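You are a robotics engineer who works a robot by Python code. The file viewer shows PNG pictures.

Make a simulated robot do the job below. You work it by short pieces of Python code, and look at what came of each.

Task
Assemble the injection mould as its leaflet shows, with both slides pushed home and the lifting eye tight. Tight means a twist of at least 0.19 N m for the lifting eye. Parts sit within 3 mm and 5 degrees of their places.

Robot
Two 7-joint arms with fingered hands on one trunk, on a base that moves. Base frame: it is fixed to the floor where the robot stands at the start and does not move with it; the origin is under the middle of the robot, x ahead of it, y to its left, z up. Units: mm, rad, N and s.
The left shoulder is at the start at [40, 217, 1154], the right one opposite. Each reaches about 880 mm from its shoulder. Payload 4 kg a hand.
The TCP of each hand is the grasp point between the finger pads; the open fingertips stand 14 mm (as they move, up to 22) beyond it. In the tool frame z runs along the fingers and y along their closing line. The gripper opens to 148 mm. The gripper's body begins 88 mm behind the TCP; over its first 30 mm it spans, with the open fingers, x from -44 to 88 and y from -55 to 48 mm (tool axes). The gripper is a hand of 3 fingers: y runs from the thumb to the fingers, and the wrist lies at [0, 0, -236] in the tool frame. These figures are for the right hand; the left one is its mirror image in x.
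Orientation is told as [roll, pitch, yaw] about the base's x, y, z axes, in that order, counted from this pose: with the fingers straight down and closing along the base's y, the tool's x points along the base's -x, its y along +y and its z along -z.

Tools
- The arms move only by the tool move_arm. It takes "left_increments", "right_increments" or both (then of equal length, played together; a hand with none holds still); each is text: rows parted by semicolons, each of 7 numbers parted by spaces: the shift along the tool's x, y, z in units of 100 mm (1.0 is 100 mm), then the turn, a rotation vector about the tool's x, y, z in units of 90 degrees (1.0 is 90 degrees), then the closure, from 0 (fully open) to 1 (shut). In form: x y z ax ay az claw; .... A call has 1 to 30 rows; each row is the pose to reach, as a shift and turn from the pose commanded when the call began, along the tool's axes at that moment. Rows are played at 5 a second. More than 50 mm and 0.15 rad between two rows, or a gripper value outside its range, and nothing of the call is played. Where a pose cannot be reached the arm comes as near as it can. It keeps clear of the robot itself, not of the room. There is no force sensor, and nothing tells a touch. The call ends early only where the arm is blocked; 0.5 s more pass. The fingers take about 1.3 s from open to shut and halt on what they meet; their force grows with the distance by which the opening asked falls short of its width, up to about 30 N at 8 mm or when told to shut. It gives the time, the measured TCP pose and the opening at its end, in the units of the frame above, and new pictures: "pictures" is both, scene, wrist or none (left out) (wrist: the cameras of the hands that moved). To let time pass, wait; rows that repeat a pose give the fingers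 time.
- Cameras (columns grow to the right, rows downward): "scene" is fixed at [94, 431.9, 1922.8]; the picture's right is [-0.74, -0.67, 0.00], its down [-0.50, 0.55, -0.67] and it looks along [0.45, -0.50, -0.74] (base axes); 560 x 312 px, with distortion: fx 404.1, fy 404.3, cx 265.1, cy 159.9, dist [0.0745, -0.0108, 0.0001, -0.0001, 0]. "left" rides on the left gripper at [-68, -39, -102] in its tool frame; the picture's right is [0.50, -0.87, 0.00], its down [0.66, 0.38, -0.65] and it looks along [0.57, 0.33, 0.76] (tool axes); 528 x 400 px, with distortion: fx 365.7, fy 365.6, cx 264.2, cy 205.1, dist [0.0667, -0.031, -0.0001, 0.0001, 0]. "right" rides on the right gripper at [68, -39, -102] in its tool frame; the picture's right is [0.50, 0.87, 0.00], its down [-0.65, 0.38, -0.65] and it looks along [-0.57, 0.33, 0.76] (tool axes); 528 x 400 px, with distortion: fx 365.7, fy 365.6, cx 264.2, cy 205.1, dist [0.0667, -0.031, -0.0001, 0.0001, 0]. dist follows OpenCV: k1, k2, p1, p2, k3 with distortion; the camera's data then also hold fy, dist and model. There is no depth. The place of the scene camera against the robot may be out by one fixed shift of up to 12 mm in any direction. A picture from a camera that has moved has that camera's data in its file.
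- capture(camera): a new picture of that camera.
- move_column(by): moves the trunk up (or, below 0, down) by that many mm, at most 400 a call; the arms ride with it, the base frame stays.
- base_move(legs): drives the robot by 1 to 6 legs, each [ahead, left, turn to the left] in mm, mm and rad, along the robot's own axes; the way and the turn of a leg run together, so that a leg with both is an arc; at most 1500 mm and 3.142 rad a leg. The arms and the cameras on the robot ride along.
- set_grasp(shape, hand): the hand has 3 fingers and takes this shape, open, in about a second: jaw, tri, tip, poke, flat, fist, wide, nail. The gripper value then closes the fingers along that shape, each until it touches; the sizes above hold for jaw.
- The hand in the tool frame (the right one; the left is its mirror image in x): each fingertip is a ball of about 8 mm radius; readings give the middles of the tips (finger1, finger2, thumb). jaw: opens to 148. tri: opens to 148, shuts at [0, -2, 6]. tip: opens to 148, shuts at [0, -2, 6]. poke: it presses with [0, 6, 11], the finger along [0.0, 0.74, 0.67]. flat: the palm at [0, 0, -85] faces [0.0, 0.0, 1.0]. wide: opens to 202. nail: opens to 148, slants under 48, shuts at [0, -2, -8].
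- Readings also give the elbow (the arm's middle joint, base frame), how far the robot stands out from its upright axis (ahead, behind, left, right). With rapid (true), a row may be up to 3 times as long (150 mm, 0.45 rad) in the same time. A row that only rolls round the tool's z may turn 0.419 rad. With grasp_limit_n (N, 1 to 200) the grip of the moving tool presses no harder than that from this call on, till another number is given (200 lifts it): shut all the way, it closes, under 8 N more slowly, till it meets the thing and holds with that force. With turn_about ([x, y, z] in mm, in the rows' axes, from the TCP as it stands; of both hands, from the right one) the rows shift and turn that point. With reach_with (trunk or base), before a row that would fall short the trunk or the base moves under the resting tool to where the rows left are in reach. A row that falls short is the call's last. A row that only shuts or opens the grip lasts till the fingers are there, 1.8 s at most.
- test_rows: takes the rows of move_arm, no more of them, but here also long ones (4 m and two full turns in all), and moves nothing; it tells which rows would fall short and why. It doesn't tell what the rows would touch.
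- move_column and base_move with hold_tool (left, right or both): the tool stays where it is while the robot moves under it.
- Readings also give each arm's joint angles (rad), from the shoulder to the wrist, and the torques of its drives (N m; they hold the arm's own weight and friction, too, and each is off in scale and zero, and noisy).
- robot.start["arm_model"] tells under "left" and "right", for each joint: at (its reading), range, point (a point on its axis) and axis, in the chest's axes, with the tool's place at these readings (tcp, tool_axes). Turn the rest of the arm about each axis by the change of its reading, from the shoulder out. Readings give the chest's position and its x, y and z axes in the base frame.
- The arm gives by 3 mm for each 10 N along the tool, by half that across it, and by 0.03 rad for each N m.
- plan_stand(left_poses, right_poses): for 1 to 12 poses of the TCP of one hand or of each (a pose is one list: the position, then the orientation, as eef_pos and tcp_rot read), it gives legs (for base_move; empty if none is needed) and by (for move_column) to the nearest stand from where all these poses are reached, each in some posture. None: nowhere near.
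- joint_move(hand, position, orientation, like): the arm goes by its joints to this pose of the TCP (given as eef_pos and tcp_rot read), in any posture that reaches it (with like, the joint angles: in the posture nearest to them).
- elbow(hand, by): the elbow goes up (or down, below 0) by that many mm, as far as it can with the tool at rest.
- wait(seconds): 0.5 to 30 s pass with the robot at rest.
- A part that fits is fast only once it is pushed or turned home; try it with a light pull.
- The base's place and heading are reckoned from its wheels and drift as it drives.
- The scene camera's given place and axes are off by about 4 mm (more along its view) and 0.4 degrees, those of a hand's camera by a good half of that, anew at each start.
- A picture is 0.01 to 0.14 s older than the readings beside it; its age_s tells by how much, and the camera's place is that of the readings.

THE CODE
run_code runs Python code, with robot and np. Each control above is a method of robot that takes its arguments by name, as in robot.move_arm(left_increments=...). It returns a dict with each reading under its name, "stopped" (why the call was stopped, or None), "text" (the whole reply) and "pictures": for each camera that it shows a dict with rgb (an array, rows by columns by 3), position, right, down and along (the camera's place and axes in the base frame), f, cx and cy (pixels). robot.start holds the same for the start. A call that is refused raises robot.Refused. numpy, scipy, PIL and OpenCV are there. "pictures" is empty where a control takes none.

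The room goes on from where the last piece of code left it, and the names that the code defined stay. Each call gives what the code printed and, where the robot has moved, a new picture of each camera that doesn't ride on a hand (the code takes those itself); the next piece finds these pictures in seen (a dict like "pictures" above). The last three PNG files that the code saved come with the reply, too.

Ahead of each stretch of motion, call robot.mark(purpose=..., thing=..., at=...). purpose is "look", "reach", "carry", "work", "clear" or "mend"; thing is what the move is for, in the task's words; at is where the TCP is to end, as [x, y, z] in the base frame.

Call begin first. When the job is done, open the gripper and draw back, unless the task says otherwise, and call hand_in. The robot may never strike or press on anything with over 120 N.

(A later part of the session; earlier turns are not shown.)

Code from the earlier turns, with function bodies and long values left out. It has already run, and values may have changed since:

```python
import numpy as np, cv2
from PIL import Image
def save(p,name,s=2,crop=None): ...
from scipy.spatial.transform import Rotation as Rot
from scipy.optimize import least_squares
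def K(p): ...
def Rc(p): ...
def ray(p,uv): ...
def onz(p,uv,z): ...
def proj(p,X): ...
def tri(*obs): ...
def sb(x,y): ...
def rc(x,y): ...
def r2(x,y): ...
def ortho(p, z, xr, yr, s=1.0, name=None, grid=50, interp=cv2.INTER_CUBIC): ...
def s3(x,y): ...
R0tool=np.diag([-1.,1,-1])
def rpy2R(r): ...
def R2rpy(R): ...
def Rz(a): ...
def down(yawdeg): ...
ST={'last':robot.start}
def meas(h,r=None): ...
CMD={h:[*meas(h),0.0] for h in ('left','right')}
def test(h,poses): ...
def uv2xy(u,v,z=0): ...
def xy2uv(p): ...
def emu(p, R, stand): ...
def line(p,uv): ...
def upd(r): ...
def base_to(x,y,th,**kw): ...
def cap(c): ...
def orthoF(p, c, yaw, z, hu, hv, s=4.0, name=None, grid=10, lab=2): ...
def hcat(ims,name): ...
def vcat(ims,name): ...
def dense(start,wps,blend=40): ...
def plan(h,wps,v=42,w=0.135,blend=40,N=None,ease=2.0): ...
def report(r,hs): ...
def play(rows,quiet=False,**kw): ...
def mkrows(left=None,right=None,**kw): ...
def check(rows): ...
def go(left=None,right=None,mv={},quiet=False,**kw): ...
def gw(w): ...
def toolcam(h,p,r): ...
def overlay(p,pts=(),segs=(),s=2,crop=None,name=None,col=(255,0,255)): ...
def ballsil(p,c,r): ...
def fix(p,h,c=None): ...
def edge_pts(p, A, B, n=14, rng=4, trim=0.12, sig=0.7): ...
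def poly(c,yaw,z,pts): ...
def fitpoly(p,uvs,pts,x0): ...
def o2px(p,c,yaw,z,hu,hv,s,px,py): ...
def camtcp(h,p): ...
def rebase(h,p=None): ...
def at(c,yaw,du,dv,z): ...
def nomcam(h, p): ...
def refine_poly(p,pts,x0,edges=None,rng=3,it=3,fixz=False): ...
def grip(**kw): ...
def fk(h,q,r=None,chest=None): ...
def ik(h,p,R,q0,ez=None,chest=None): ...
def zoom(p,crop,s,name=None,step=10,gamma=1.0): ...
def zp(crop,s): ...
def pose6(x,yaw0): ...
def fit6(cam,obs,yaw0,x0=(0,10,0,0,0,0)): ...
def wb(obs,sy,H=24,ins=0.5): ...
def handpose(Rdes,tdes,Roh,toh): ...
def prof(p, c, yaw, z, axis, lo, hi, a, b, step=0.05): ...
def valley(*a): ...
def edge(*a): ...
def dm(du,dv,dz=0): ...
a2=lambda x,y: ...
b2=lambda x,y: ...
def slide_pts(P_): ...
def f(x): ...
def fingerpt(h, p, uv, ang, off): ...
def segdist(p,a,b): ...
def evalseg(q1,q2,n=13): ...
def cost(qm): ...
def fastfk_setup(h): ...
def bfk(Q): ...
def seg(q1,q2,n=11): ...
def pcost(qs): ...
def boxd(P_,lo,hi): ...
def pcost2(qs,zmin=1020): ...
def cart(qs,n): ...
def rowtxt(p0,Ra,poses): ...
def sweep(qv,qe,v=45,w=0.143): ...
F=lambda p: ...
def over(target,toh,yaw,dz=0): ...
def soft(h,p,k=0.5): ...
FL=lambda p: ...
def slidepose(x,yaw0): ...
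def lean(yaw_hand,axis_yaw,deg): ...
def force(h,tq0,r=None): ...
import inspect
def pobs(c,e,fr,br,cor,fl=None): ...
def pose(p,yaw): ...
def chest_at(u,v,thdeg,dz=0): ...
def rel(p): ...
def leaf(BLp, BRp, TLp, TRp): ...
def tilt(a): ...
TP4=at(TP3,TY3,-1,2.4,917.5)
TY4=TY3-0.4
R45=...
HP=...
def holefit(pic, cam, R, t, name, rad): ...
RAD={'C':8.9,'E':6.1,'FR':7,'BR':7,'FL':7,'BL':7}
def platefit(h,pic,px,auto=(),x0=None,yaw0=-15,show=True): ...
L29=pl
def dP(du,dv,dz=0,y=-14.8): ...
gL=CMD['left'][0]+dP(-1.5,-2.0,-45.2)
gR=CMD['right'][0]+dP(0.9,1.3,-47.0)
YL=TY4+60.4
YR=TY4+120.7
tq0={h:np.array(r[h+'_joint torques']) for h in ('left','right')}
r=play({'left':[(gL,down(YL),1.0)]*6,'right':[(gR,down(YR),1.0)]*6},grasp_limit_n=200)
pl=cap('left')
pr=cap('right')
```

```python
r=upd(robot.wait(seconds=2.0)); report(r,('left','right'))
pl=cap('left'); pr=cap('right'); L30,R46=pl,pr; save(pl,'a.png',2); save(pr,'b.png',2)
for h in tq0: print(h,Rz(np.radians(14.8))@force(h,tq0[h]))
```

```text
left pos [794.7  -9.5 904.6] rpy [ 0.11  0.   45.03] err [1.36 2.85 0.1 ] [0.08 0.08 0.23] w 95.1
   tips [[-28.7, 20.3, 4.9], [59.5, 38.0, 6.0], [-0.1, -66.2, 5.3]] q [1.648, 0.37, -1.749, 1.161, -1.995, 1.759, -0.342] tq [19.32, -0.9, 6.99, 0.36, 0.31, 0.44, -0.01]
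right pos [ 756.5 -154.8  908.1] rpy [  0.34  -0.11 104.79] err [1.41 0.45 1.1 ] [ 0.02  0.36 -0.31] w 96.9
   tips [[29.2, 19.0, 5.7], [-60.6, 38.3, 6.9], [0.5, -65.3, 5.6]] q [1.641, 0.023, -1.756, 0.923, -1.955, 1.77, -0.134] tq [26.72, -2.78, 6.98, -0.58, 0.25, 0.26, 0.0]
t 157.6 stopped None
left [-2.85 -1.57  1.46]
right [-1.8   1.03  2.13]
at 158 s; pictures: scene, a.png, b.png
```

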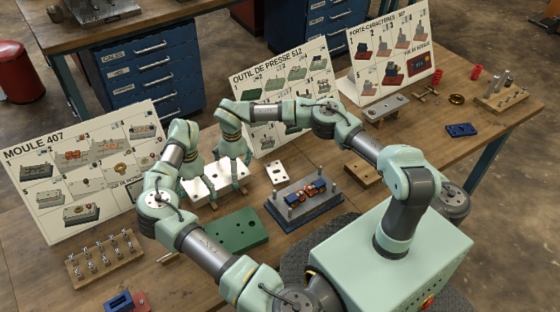

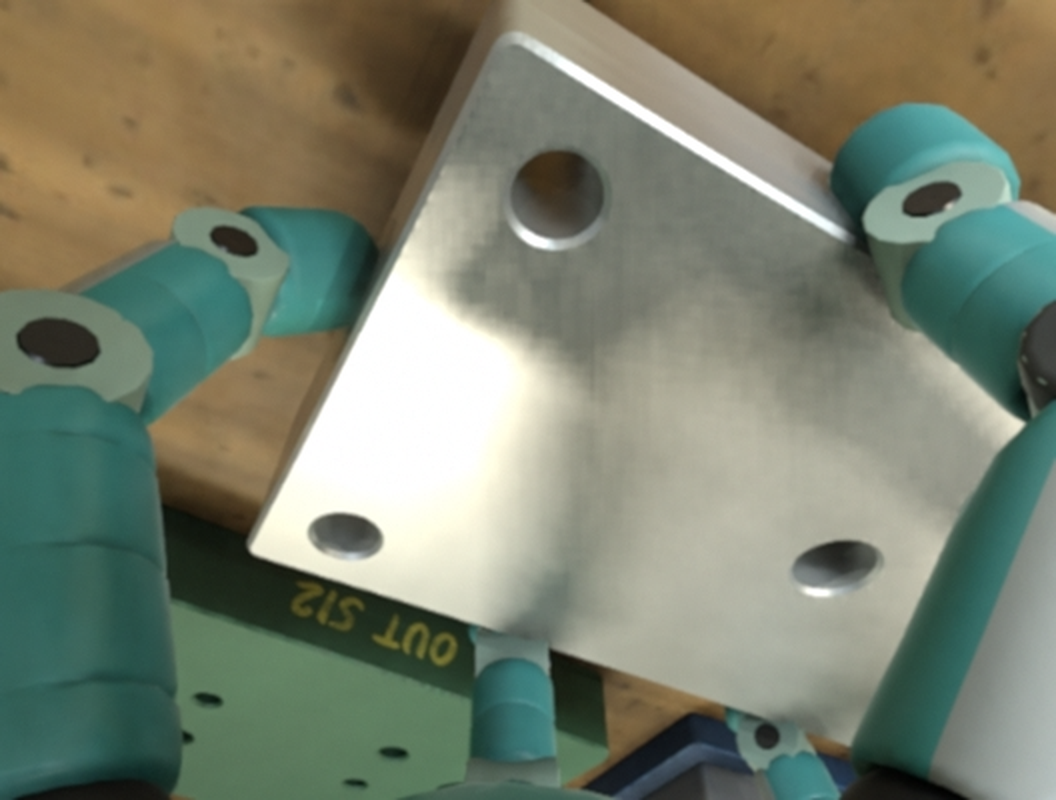

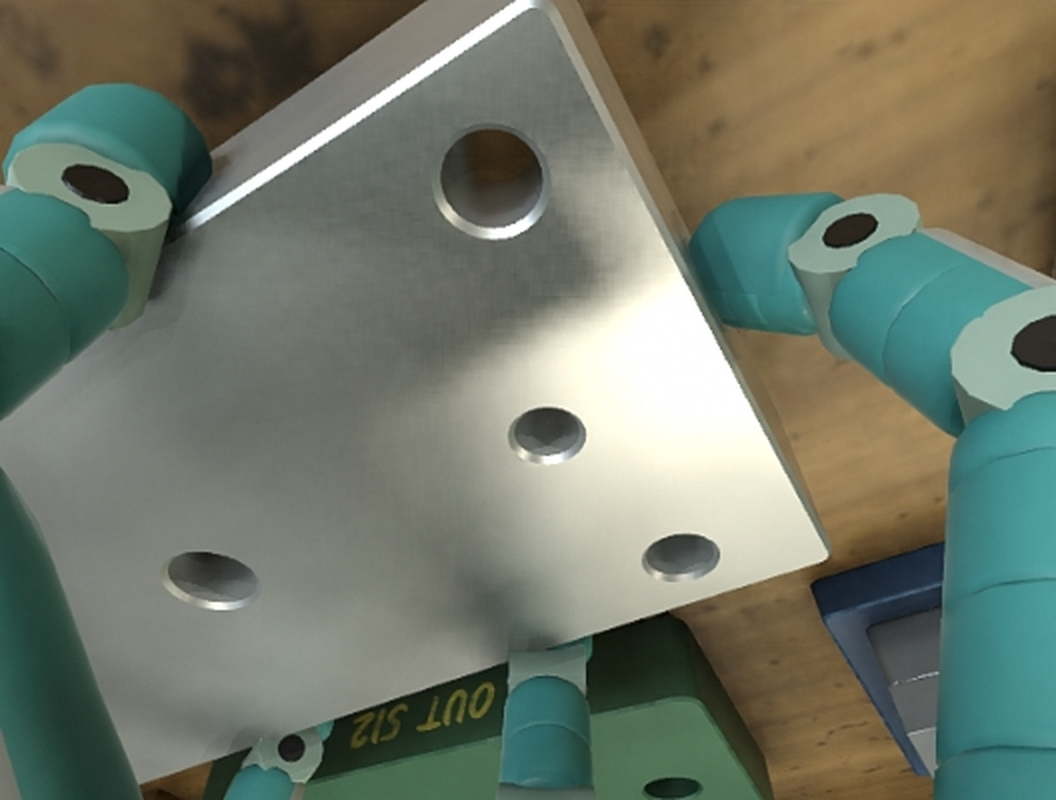

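```python
pxL={'C':(837,568),'FL':(345,536),'BL':(557,197),'cFL':(248,551)}
pxR={'C':(210,580),'E':(547,435),'FR':(681,557),'BR':(491,180),'cFR':(831,559)}
RL,tL=platefit('left',L30,pxL,auto=('C','FL','BL'),x0=(*TP4,0,0,0))
RR,tR=platefit('right',R46,pxR,auto=('C','E','FR','BR'),x0=(*TP4,0,0,0))
robot.mark(purpose='carry',thing='top plate',at=[float(gR[0]),float(gR[1]),float(gR[2]+14)])
zs=(1.5,4.5,8,11.5,14)
r=play({'left':[(gL+[0,0,z],down(YL),1.0) for z in zs],'right':[(gR+[0,0,z],down(YR),1.0) for z in zs]})
pl=cap('left'); pr=cap('right'); L31,R47=pl,pr; save(pl,'a.png',2); save(pr,'b.png',2)
for h in tq0: print(h,Rz(np.radians(14.8))@force(h,tq0[h]))
```

```text
C [-2.   0.2] 9.24 0.25 36
   FL [-0.   0.8] 7.48 0.17 36
   BL [1.2 5.5] 7.04 0.2 36
left plate [772.6 -81.4 917.6] tilt u,v / yaw [  0.46  -1.18 -14.92] res 0.61 TCP in plate [  2.8  74.5 -13.6] hand rot in plate [59.95 -0.4   1.28]
   C [0.7 1.8] 9.22 0.1 35
   E [-0.4  1.3] 6.22 0.04 36
   FR [-0.7  1.4] 7.26 0.06 35
   BR [0.7 7.7] 6.85 0.17 36
right plate [773.4 -81.  919. ] tilt u,v / yaw [ -0.59  -0.84 -14.39] res 1.08 TCP in plate [  3.1 -74.7 -13.7] hand rot in plate [119.19   0.52   1.2 ]
left pos [795.   -9.3 916.9] rpy [ 0.11 -0.06 44.86] err [ 1.66  3.05 -1.6 ] [0.12 0.04 0.06] w 95.1
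   tips [[-28.7, 20.3, 4.9], [59.4, 38.4, 5.7], [0.1, -64.8, 4.7]] q [1.672, 0.375, -1.749, 1.173, -1.99, 1.777, -0.346] tq [24.76, -2.18, 10.25, -1.06, 0.46, -0.1, -0.03]
right pos [ 756.4 -153.2  918.6] rpy [  0.29   0.34 104.91] err [ 1.31  2.05 -2.4 ] [-0.41  0.19 -0.19] w 96.4
   tips [[29.1, 20.7, 5.6], [-60.6, 38.3, 6.9], [0.4, -64.5, 5.8]] q [1.667, 0.023, -1.758, 0.934, -1.948, 1.791, -0.136] tq [33.62, -2.68, 10.27, -1.88, 0.14, -0.1, -0.06]
t 159.2 stopped None
left [-0.69 -4.11 10.4 ]
right [-0.31  2.27 14.26]
at 159 s; pictures: scene, a.png, b.png
```

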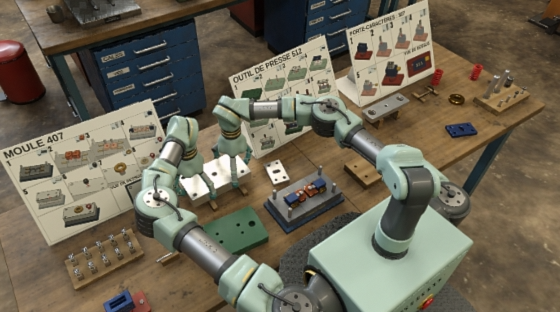

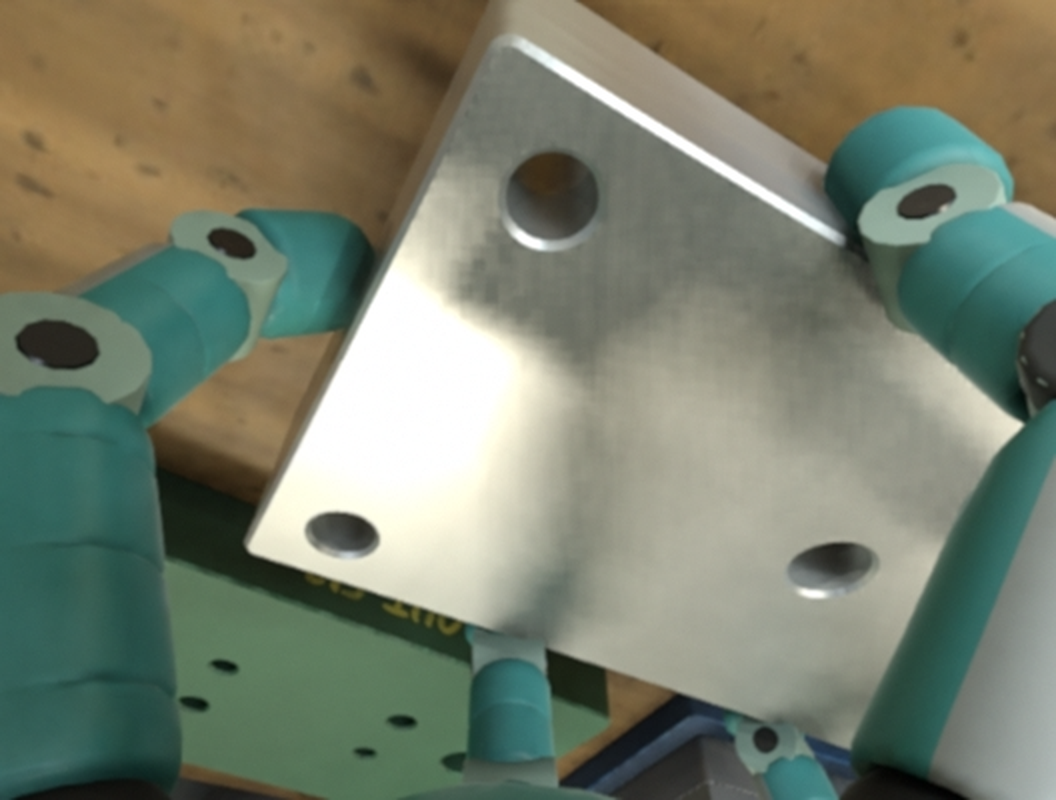

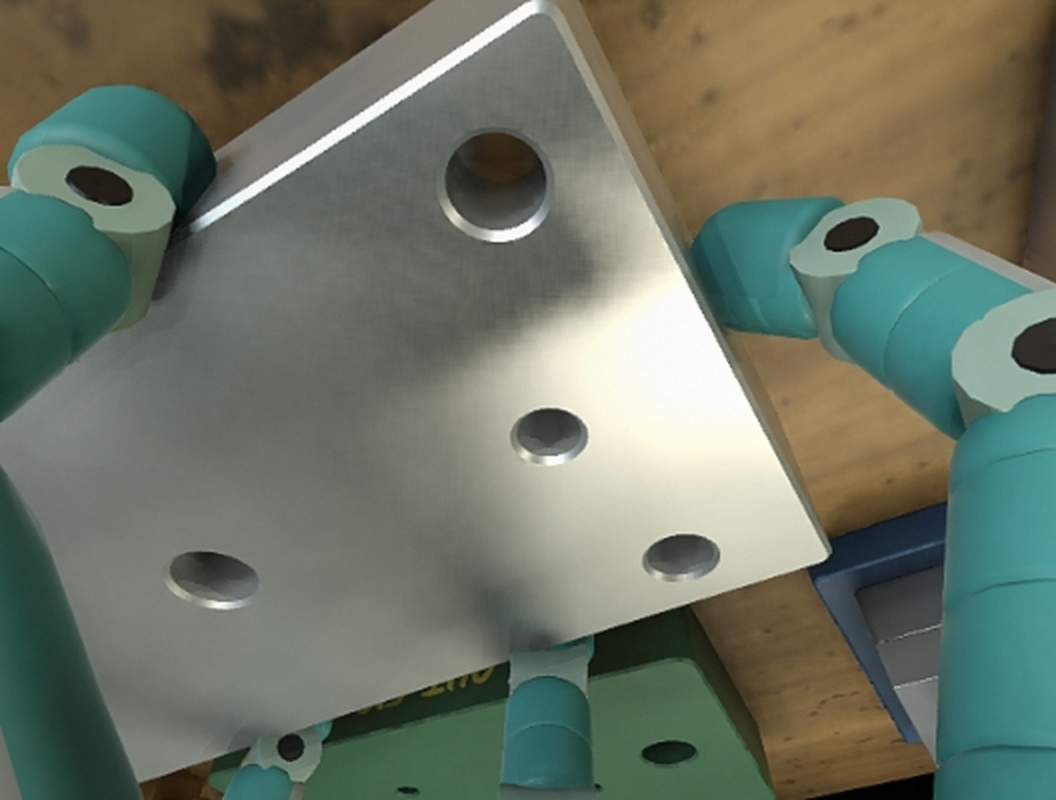

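```python
D=np.array([-256.1,-144.1,0.])
def both(wps,**kw):
    # wps: shifts from gL/gR, the same for both hands
    rl=mkrows(left=[(gL+np.array(w),down(YL),1.0) for w in wps],**kw)['left']
    off=CMD['right'][0]-CMD['left'][0]
    return {'left':rl,'right':[(p+off,CMD['right'][1],1.0) for p,_,_ in rl]}
rows=both([0.04*D+[0,0,62],0.3*D+[0,0,88],0.85*D+[0,0,88],D+[0,0,80]],v=26,ease=3,blend=35)
for p,_,_ in rows['left']: print(np.round(Rz(np.radians(14.8))@(p-gL-D)),end=' ')
t=check(rows); print(t)
if 'every row is in reach' in t:
    robot.mark(purpose='carry',thing='top plate',at=[float(x) for x in gR+D+[0,0,80]])
    r=play(rows)
    pl=cap('left'); pr=cap('right'); L32,R48=pl,pr; save(pl,'a.png',2); save(pr,'b.png',2)
    for h in tq0: print(h,camtcp(h,pl if h=='left' else pr)-CMD[h][0])
```

```text
[210. 204.  18.] [208. 202.  31.] [203. 197.  51.] [190. 184.  68.] [173. 168.  76.] [155. 150.  83.] [137. 133.  87.] [119. 115.  88.] [100.  97.  88.] [82. 80. 88.] [64. 62. 88.] [45. 44. 88.] [27. 26. 86.] [12. 12. 83.] [ 3.  3. 81.] [ 0.  0. 80.] every row is in reach
left fingertips at the last pose, as now bent (base frame): [[544.0, -120.0, 979.0], [468.0, -169.0, 978.0], [583.0, -201.0, 979.0]]
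right fingertips at the last pose, as now bent (base frame): [[488.0, -331.0, 981.0], [447.0, -249.0, 980.0], [561.0, -281.0, 981.0]]
left pos [ 537.9 -154.3  983.7] rpy [ 0.06 -0.4  44.81] err [ 0.66  2.15 -0.8 ] [ 0.32 -0.24  0.01] w 94.7
   tips [[-27.0, 21.0, 5.7], [60.3, 39.3, 5.2], [-0.1, -64.0, 5.1]] q [1.742, 0.133, -1.532, 1.85, -2.026, 1.936, 0.515] tq [18.87, -0.78, 11.47, -2.51, -0.19, -0.85, 0.09]
right pos [ 500.2 -300.   985.2] rpy [  0.29   0.23 105.02] err [ 1.21 -0.65 -1.8 ] [-0.3   0.22 -0.08] w 95.6
   tips [[27.0, 20.3, 5.9], [-60.1, 38.9, 7.0], [0.4, -64.5, 5.8]] q [1.831, 0.81, -1.63, 2.21, -1.972, 1.918, 0.302] tq [22.31, -3.9, 12.0, -1.97, 0.01, -0.49, 0.04]
t 162.9 stopped None
left [ 0.51  2.65 -1.54]
right [ 0.49  0.61 -0.97]
at 163 s; pictures: scene, a.png, b.png
```

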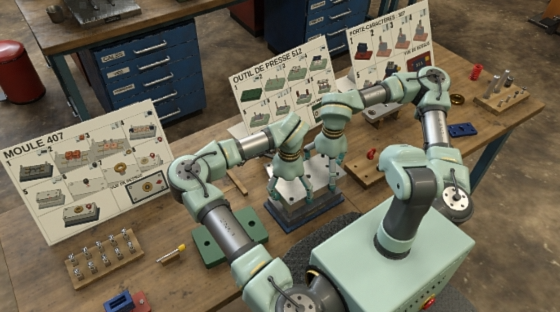

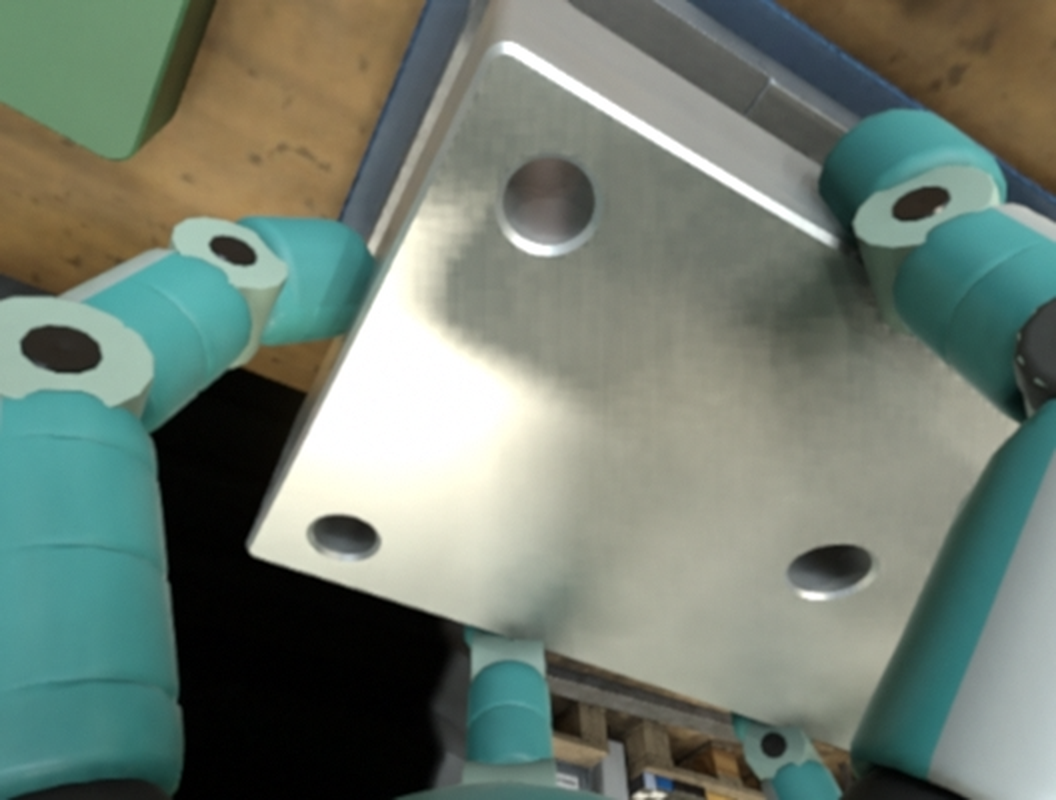

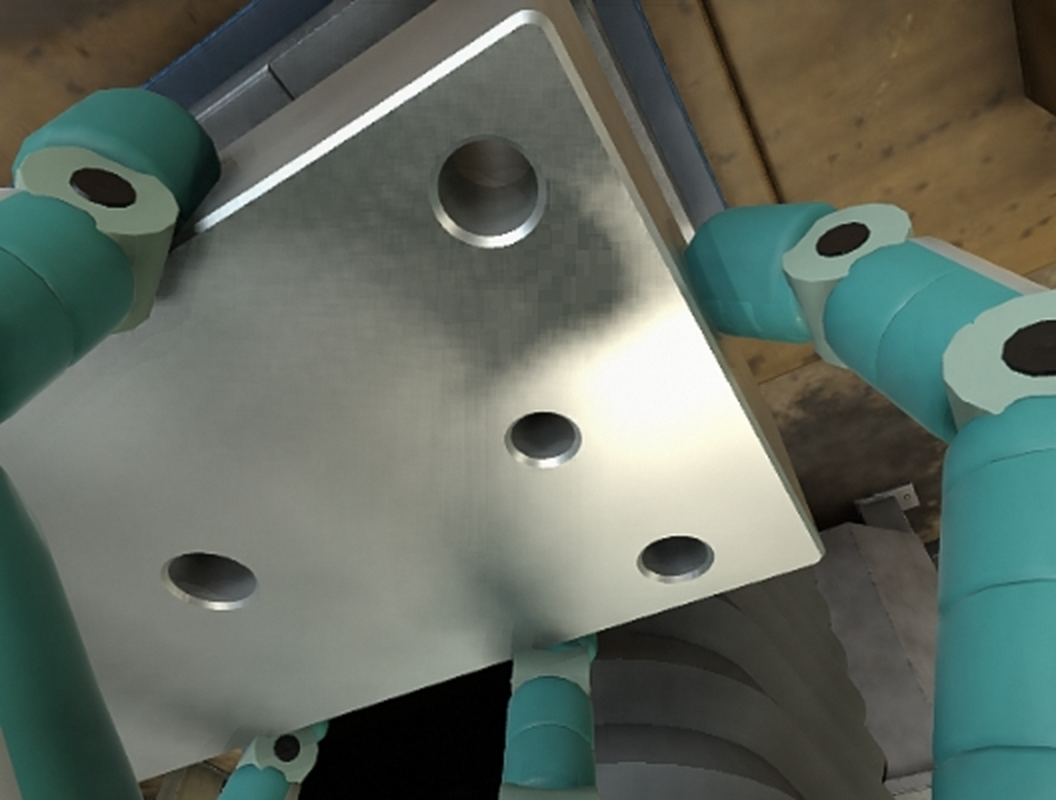

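```python
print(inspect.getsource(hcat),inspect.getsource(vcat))
pxL={'C':(832,571),'FL':(344,538),'BL':(548,204),'cFL':(247,551)}
pxR={'C':(209,580),'E':(543,439),'FR':(675,559),'BR':(488,191),'cFR':(825,559)}
MC=np.array([517.,-225.,997.])
RL,tL=platefit('left',L32,pxL,auto=('C','FL','BL'),x0=(*MC,0,0,0))
RR,tR=platefit('right',R48,pxR,auto=('C','E','FR','BR'),x0=(*MC,0,0,0))
def orthoP(cam,R,t,cu,cv,z,hu,hv,s):
    # ortho in the plate's frame
    q=dict(cam); q['position']=R.T@(cam['position']-t)
    for k in ('right','down','along'): q[k]=R.T@cam[k]
    return orthoF(q,(cu,cv),0,z,hu,hv,s,grid=5)
a=[orthoP(FL(L32),RL,tL,30,70,z,40,50,5) for z in (0,-42,906.5-tL[2])]
b=[orthoP(F(R48),RR,tR,30,-70,z,40,50,5) for z in (0,-42,908-tR[2])]
im=Image.new('RGB',(1000,1200))
for i in range(3): im.paste(a[i],(0,400*i)); im.paste(b[i],(500,400*i))
im.save('a.png')
```

```text
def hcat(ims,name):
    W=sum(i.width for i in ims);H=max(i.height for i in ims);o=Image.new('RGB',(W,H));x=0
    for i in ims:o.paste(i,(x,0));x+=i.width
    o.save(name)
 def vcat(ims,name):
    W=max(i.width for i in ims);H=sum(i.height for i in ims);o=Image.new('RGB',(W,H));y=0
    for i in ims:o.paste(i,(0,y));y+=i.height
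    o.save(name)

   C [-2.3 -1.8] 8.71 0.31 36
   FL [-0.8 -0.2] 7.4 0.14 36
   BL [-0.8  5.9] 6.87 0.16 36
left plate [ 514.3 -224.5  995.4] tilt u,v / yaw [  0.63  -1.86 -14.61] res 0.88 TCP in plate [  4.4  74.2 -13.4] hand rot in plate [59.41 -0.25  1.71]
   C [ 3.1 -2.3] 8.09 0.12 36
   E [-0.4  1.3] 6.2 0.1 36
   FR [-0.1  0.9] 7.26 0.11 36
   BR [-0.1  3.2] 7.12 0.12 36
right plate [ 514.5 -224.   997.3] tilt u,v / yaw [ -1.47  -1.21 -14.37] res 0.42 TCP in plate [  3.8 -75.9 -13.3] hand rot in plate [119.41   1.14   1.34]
at 163 s; pictures: a.png
```

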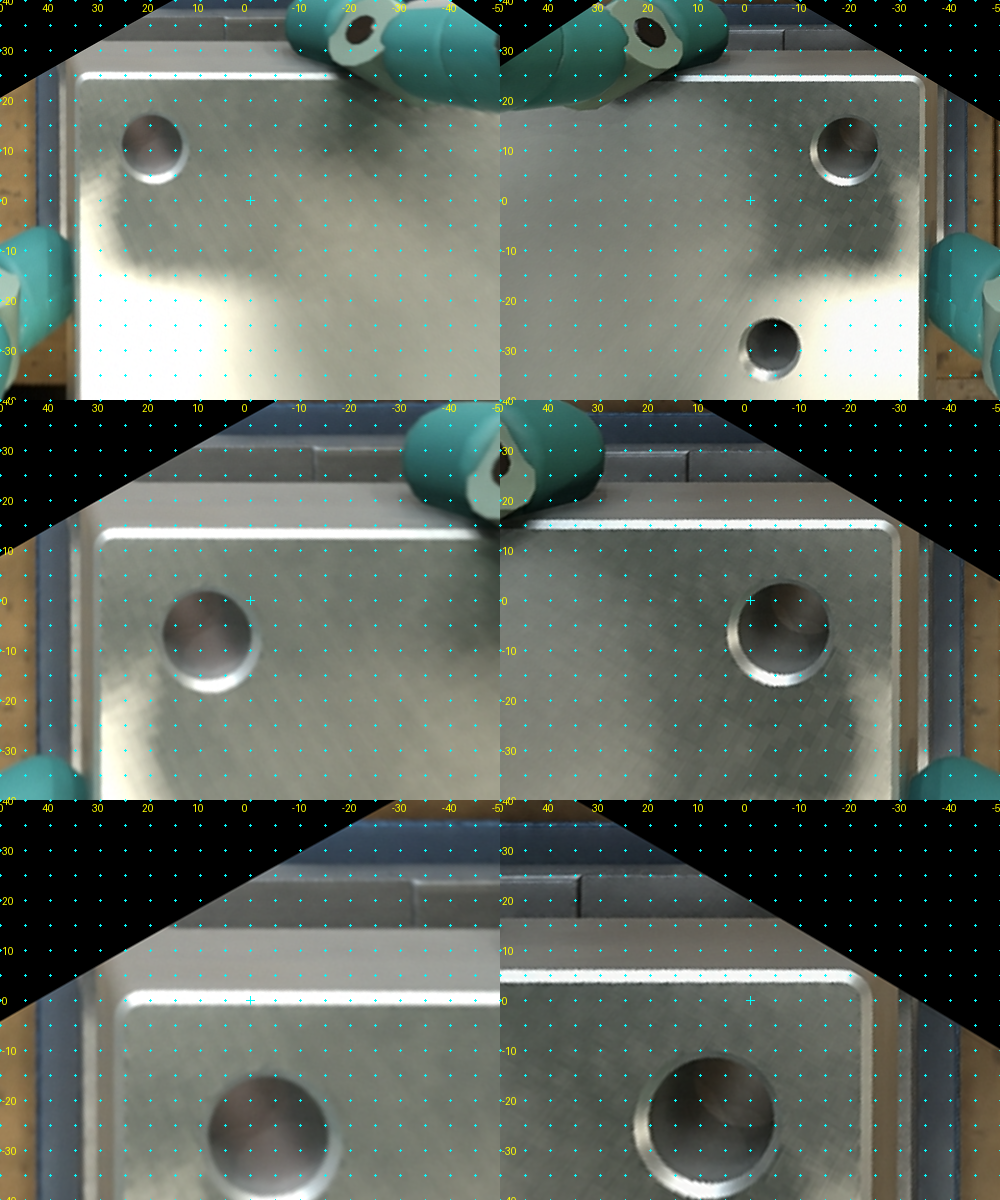

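```python
def panel(pl,pr,zb,name='a.png'):
    im=Image.new('RGB',(1200,800))
    for j,(cam,cv_,dz) in enumerate(((FL(pl),70,0),(F(pr),-70,1.4))):
        for i,z in enumerate((zb+dz,906.5+dz)):
            c=at(MC,-14.6,40,cv_,0)
            im.paste(orthoF(cam,c,-14.6,z,33,50,6,grid=5),(600*j,400*i))
    im.save(name)
panel(L32,R48,954)
for cam in (FL(L32),F(R48)): print(Rz(np.radians(14.6))@(cam['position']-MC))
hcat([zoom(L32,(160,0,440,140),4,gamma=0.8)],'b.png'); hcat([zoom(R48,(60,0,380,140),4,gamma=0.7)],'c.png')
```

```text
[ 73.66 111.68  91.23]
[  68.5  -112.     87.86]
at 163 s; pictures: a.png, b.png, c.png
```

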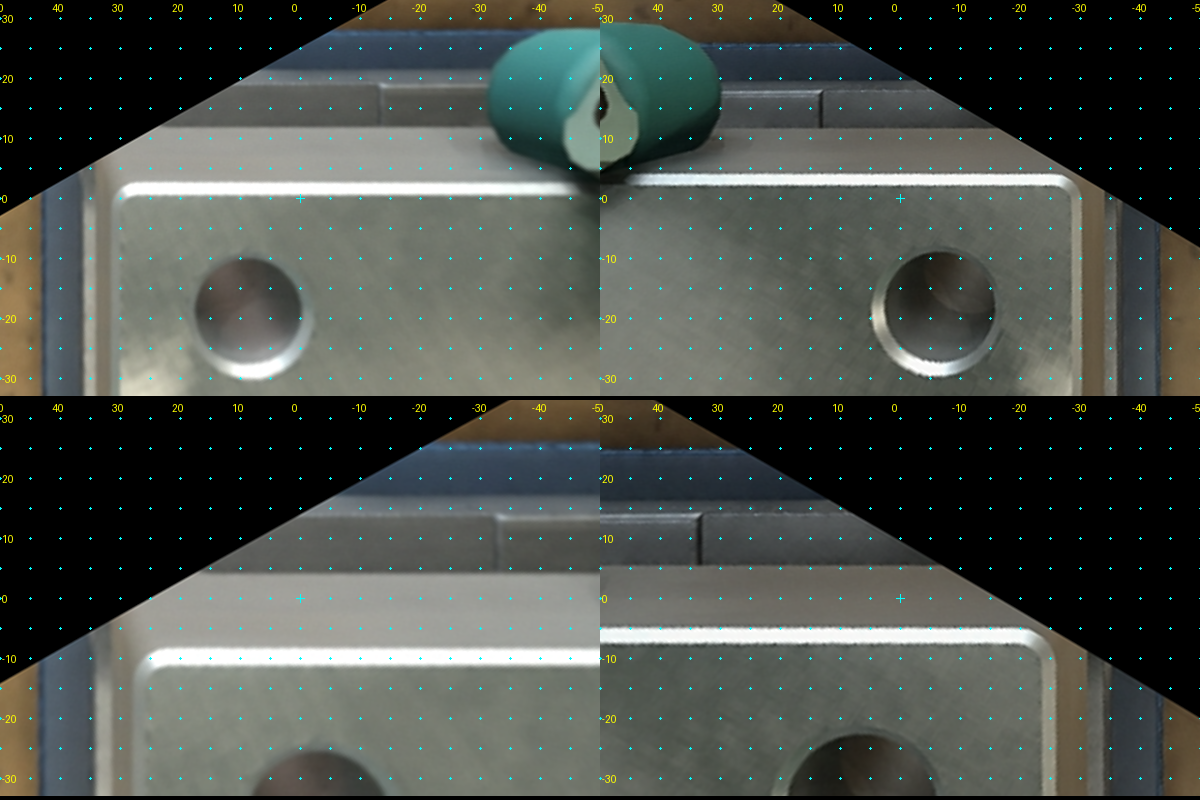

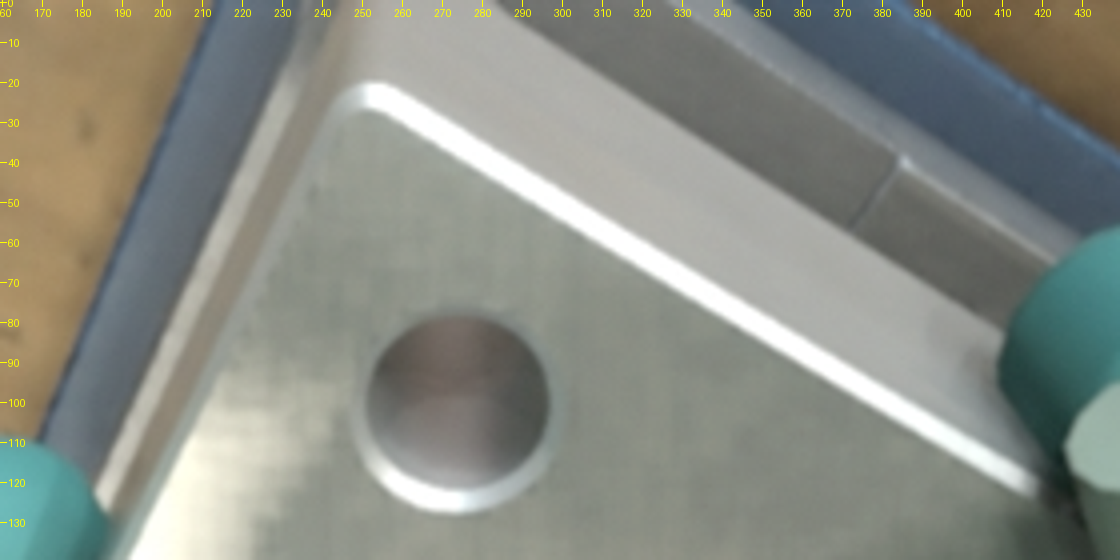

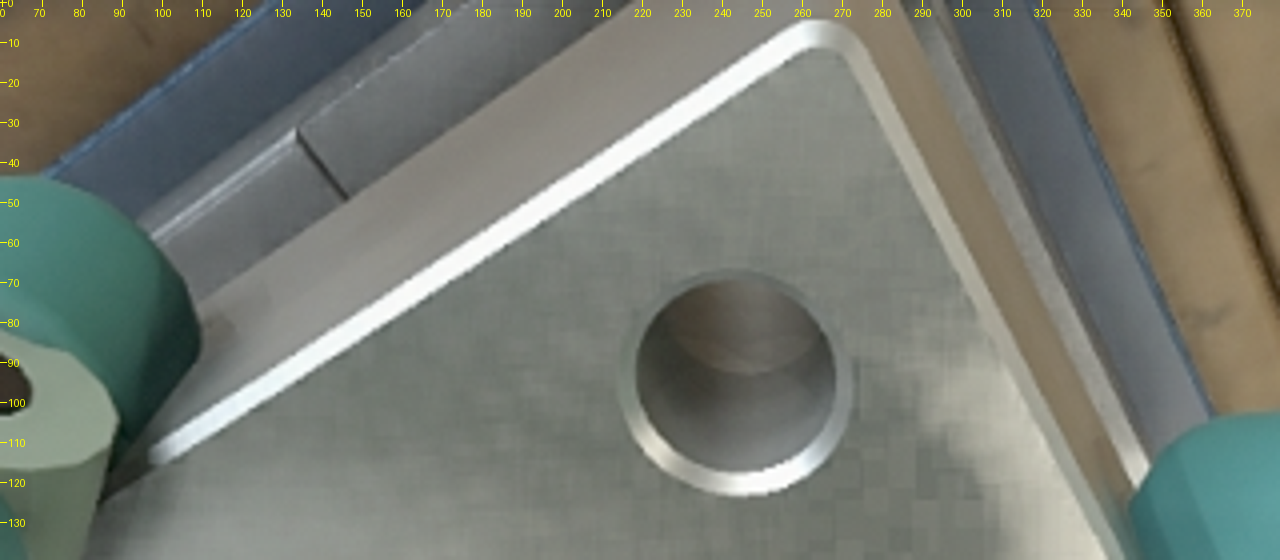

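```python
tqh={h:np.array(ST['last'][h+'_joint torques']) for h in ('left','right')}
D2=D+dP(2.5,0.1,0,-14.6)
def seq(sh): return {'left':[(gL+s_,down(YL),1.0) for s_ in sh],'right':[(gR+s_,down(YR),1.0) for s_ in sh]}
robot.mark(purpose='carry',thing='top plate',at=[float(x) for x in gR+D2+[0,0,31]])
r=play(seq([D+0.7*(D2-D)+[0,0,79]]+[D2+[0,0,z] for z in (77,74.5,72,69.5,67,65)]))
pl=cap('left'); pr=cap('right'); L33,R49=pl,pr
for h in tq0: print(h,camtcp(h,pl if h=='left' else pr)-CMD[h][0],Rz(np.radians(14.8))@force(h,tqh[h]))
panel(pl,pr,939); hcat([zoom(pl,(0,0,528,400),1),zoom(pr,(0,0,528,400),1)],'b.png')
```

```text
left pos [ 540.6 -154.3  971.3] rpy [ 0.11 -0.34 44.52] err [0.92 2.68 1.8 ] [ 0.32 -0.16 -0.28] w 94.7
   tips [[-27.7, 22.3, 6.1], [60.3, 39.3, 5.2], [-0.1, -64.0, 5.1]] q [1.719, 0.131, -1.548, 1.847, -2.044, 1.916, 0.517] tq [17.55, 0.27, 9.76, -2.03, -0.41, -0.85, 0.05]
right pos [ 502.4 -300.7  973.9] rpy [  0.4    0.11 105.08] err [ 0.97 -0.82  1.9 ] [-0.22  0.36 -0.02] w 95.3
   tips [[27.0, 20.3, 5.9], [-60.6, 39.3, 5.7], [0.4, -64.5, 5.8]] q [1.803, 0.812, -1.642, 2.208, -1.995, 1.897, 0.305] tq [21.53, -3.8, 11.46, -2.35, -0.13, -0.38, 0.18]
t 164.6 stopped None
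left [0.83 1.46 0.87] [ 1.06  0.78 -4.85]
right [ 0.44  0.33 -0.56] [ 0.48 -1.11 -1.79]
at 165 s; pictures: scene, a.png, b.png
```

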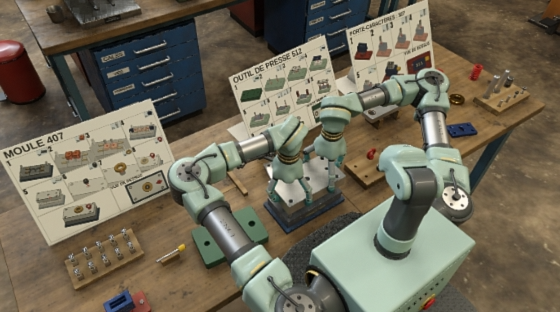

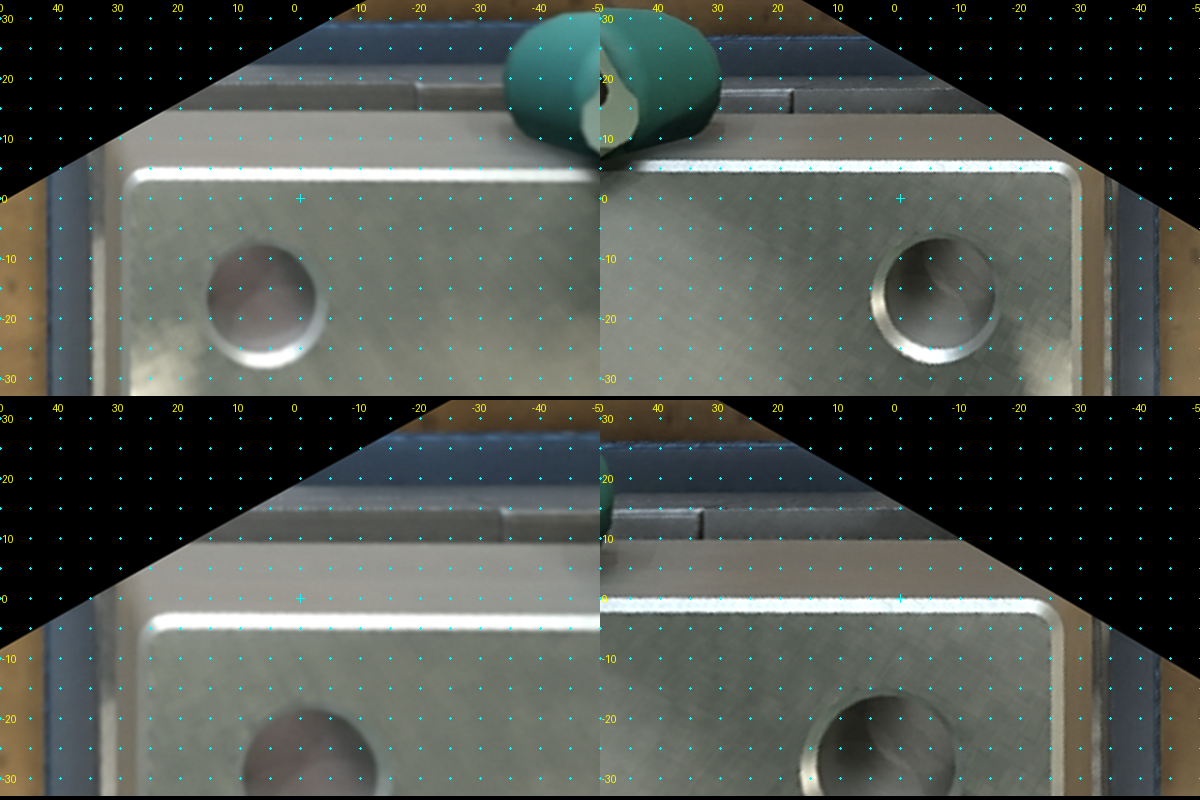

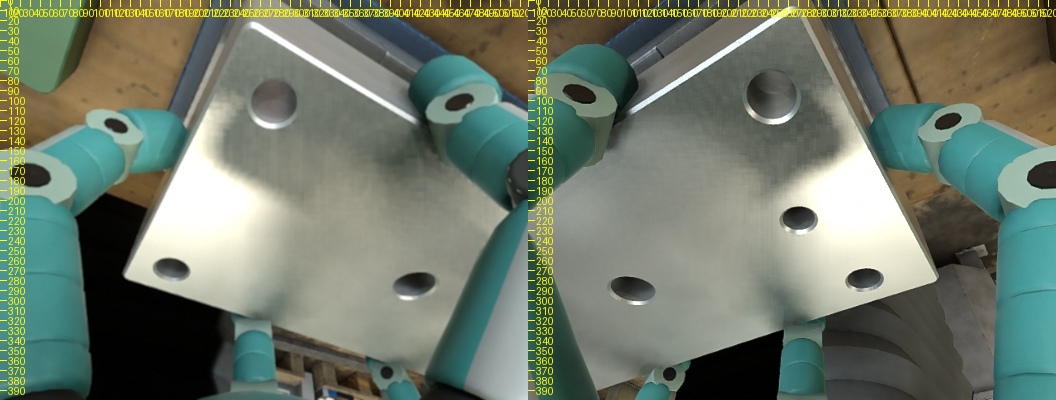

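```python
D3=D2+dP(0.4,0.1,0,-14.6)
r=play(seq([D3+[0,0,z] for z in (63,60,56.5,53,50,48)]))
pl=cap('left'); pr=cap('right'); L34,R50=pl,pr
for h in tq0: print(h,camtcp(h,pl if h=='left' else pr)-CMD[h][0],Rz(np.radians(14.8))@force(h,tqh[h]))
panel(pl,pr,923); hcat([zoom(pl,(0,0,528,400),1,step=50),zoom(pr,(0,0,528,400),1,step=50)],'b.png')
```

```text
left pos [ 540.9 -155.3  951.9] rpy [ 0.11 -0.4  44.69] err [ 0.8   1.69 -0.6 ] [ 0.36 -0.2  -0.11] w 94.4
   tips [[-27.4, 21.6, 4.9], [58.9, 40.0, 5.7], [0.8, -63.6, 5.0]] q [1.688, 0.131, -1.571, 1.854, -2.068, 1.895, 0.536] tq [18.75, -0.67, 11.44, -1.73, -0.46, -1.01, 0.09]
right pos [ 502.2 -301.1  955.2] rpy [  0.4    0.17 105.42] err [ 0.35 -1.21  0.2 ] [-0.27  0.34  0.32] w 95.2
   tips [[27.0, 20.3, 5.9], [-60.6, 38.1, 6.0], [0.4, -64.5, 5.8]] q [1.765, 0.813, -1.658, 2.218, -2.028, 1.869, 0.325] tq [21.77, -3.61, 11.5, -1.67, -0.1, -0.4, 0.26]
t 166.4 stopped None
left [ 0.45  2.81 -0.8 ] [ 0.9  -0.42 -0.8 ]
right [ 2.13  1.   -0.53] [ 0.29 -0.85 -1.66]
at 166 s; pictures: scene, a.png, b.png
```

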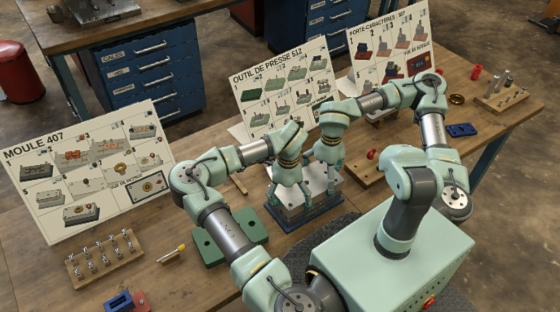

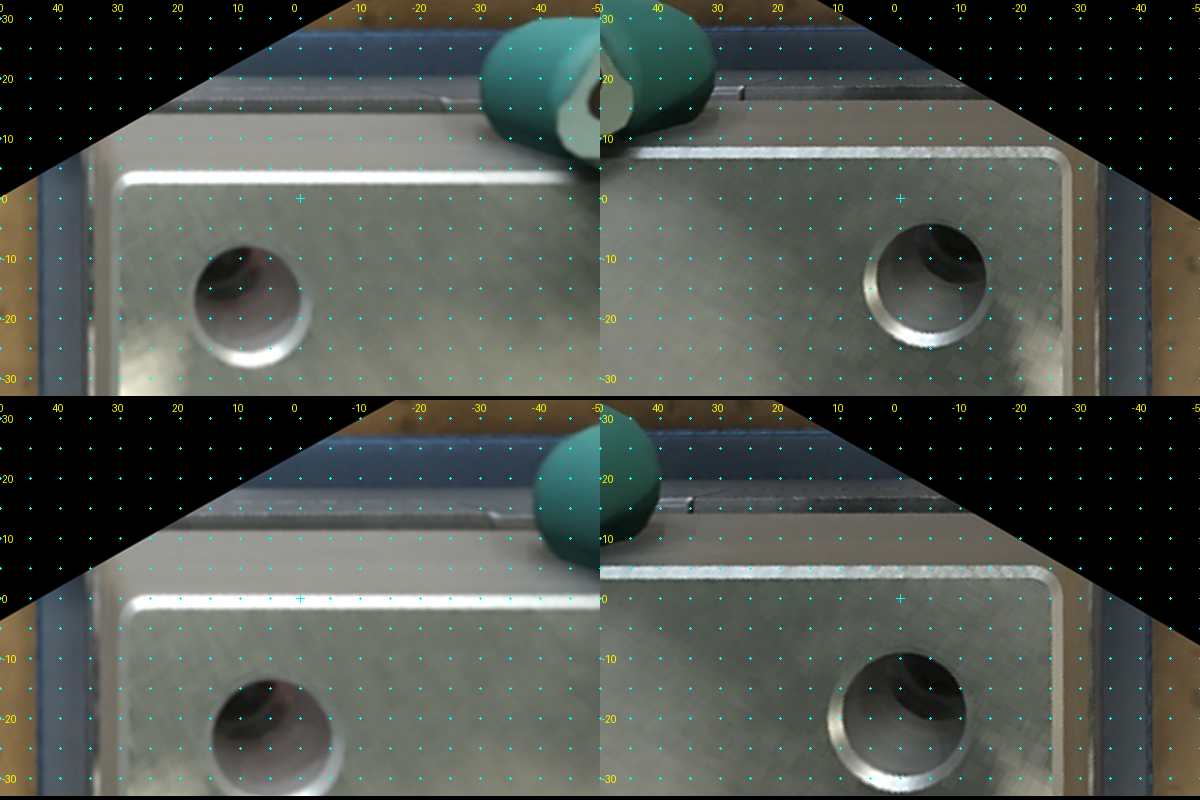

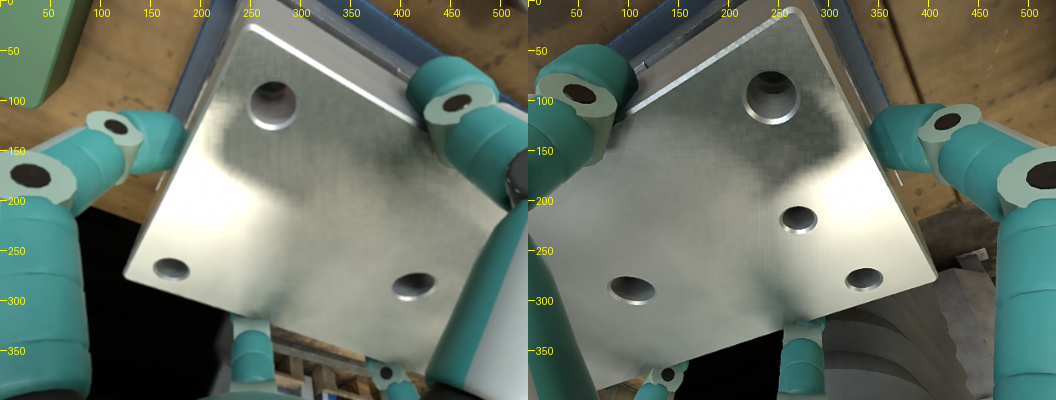

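```python
r=play(seq([D3+[0,0,z] for z in (46,42.5,39,35.5,32.5,30,28,27)]))
pl=cap('left'); pr=cap('right'); L35,R51=pl,pr
for h in tq0: print(h,camtcp(h,pl if h=='left' else pr)-CMD[h][0],Rz(np.radians(14.8))@force(h,tqh[h]))
save(pl,'a.png',2); save(pr,'b.png',2); ps=cap('scene'); zoom(ps,(240,130,370,240),8,'c.png')
```

```text
left pos [ 541.  -154.7  935. ] rpy [ 0.46 -0.29 44.75] err [0.9  2.29 3.5 ] [ 0.53  0.12 -0.05] w 94.4
   tips [[-27.4, 21.6, 4.9], [58.9, 40.0, 5.7], [0.8, -63.6, 5.0]] q [1.656, 0.129, -1.592, 1.855, -2.093, 1.873, 0.55] tq [14.89, -1.6, 8.95, -0.49, 0.01, -1.44, 0.06]
right pos [ 500.9 -301.7  937.4] rpy [  0.52   0.11 105.31] err [-0.95 -1.81  3.4 ] [-0.25  0.47  0.21] w 94.3
   tips [[25.7, 20.0, 6.0], [-60.4, 39.6, 6.4], [0.4, -64.5, 5.8]] q [1.724, 0.817, -1.672, 2.224, -2.061, 1.84, 0.34] tq [17.71, -4.51, 9.66, -0.28, 0.29, -0.76, 0.22]
t 168.2 stopped None
left [-0.51  1.42  2.78] [ -1.37  -3.73 -11.03]
right [ 1.11 -0.25  2.62] [ -1.1    2.66 -11.39]
at 168 s; pictures: scene, a.png, b.png, c.png
```

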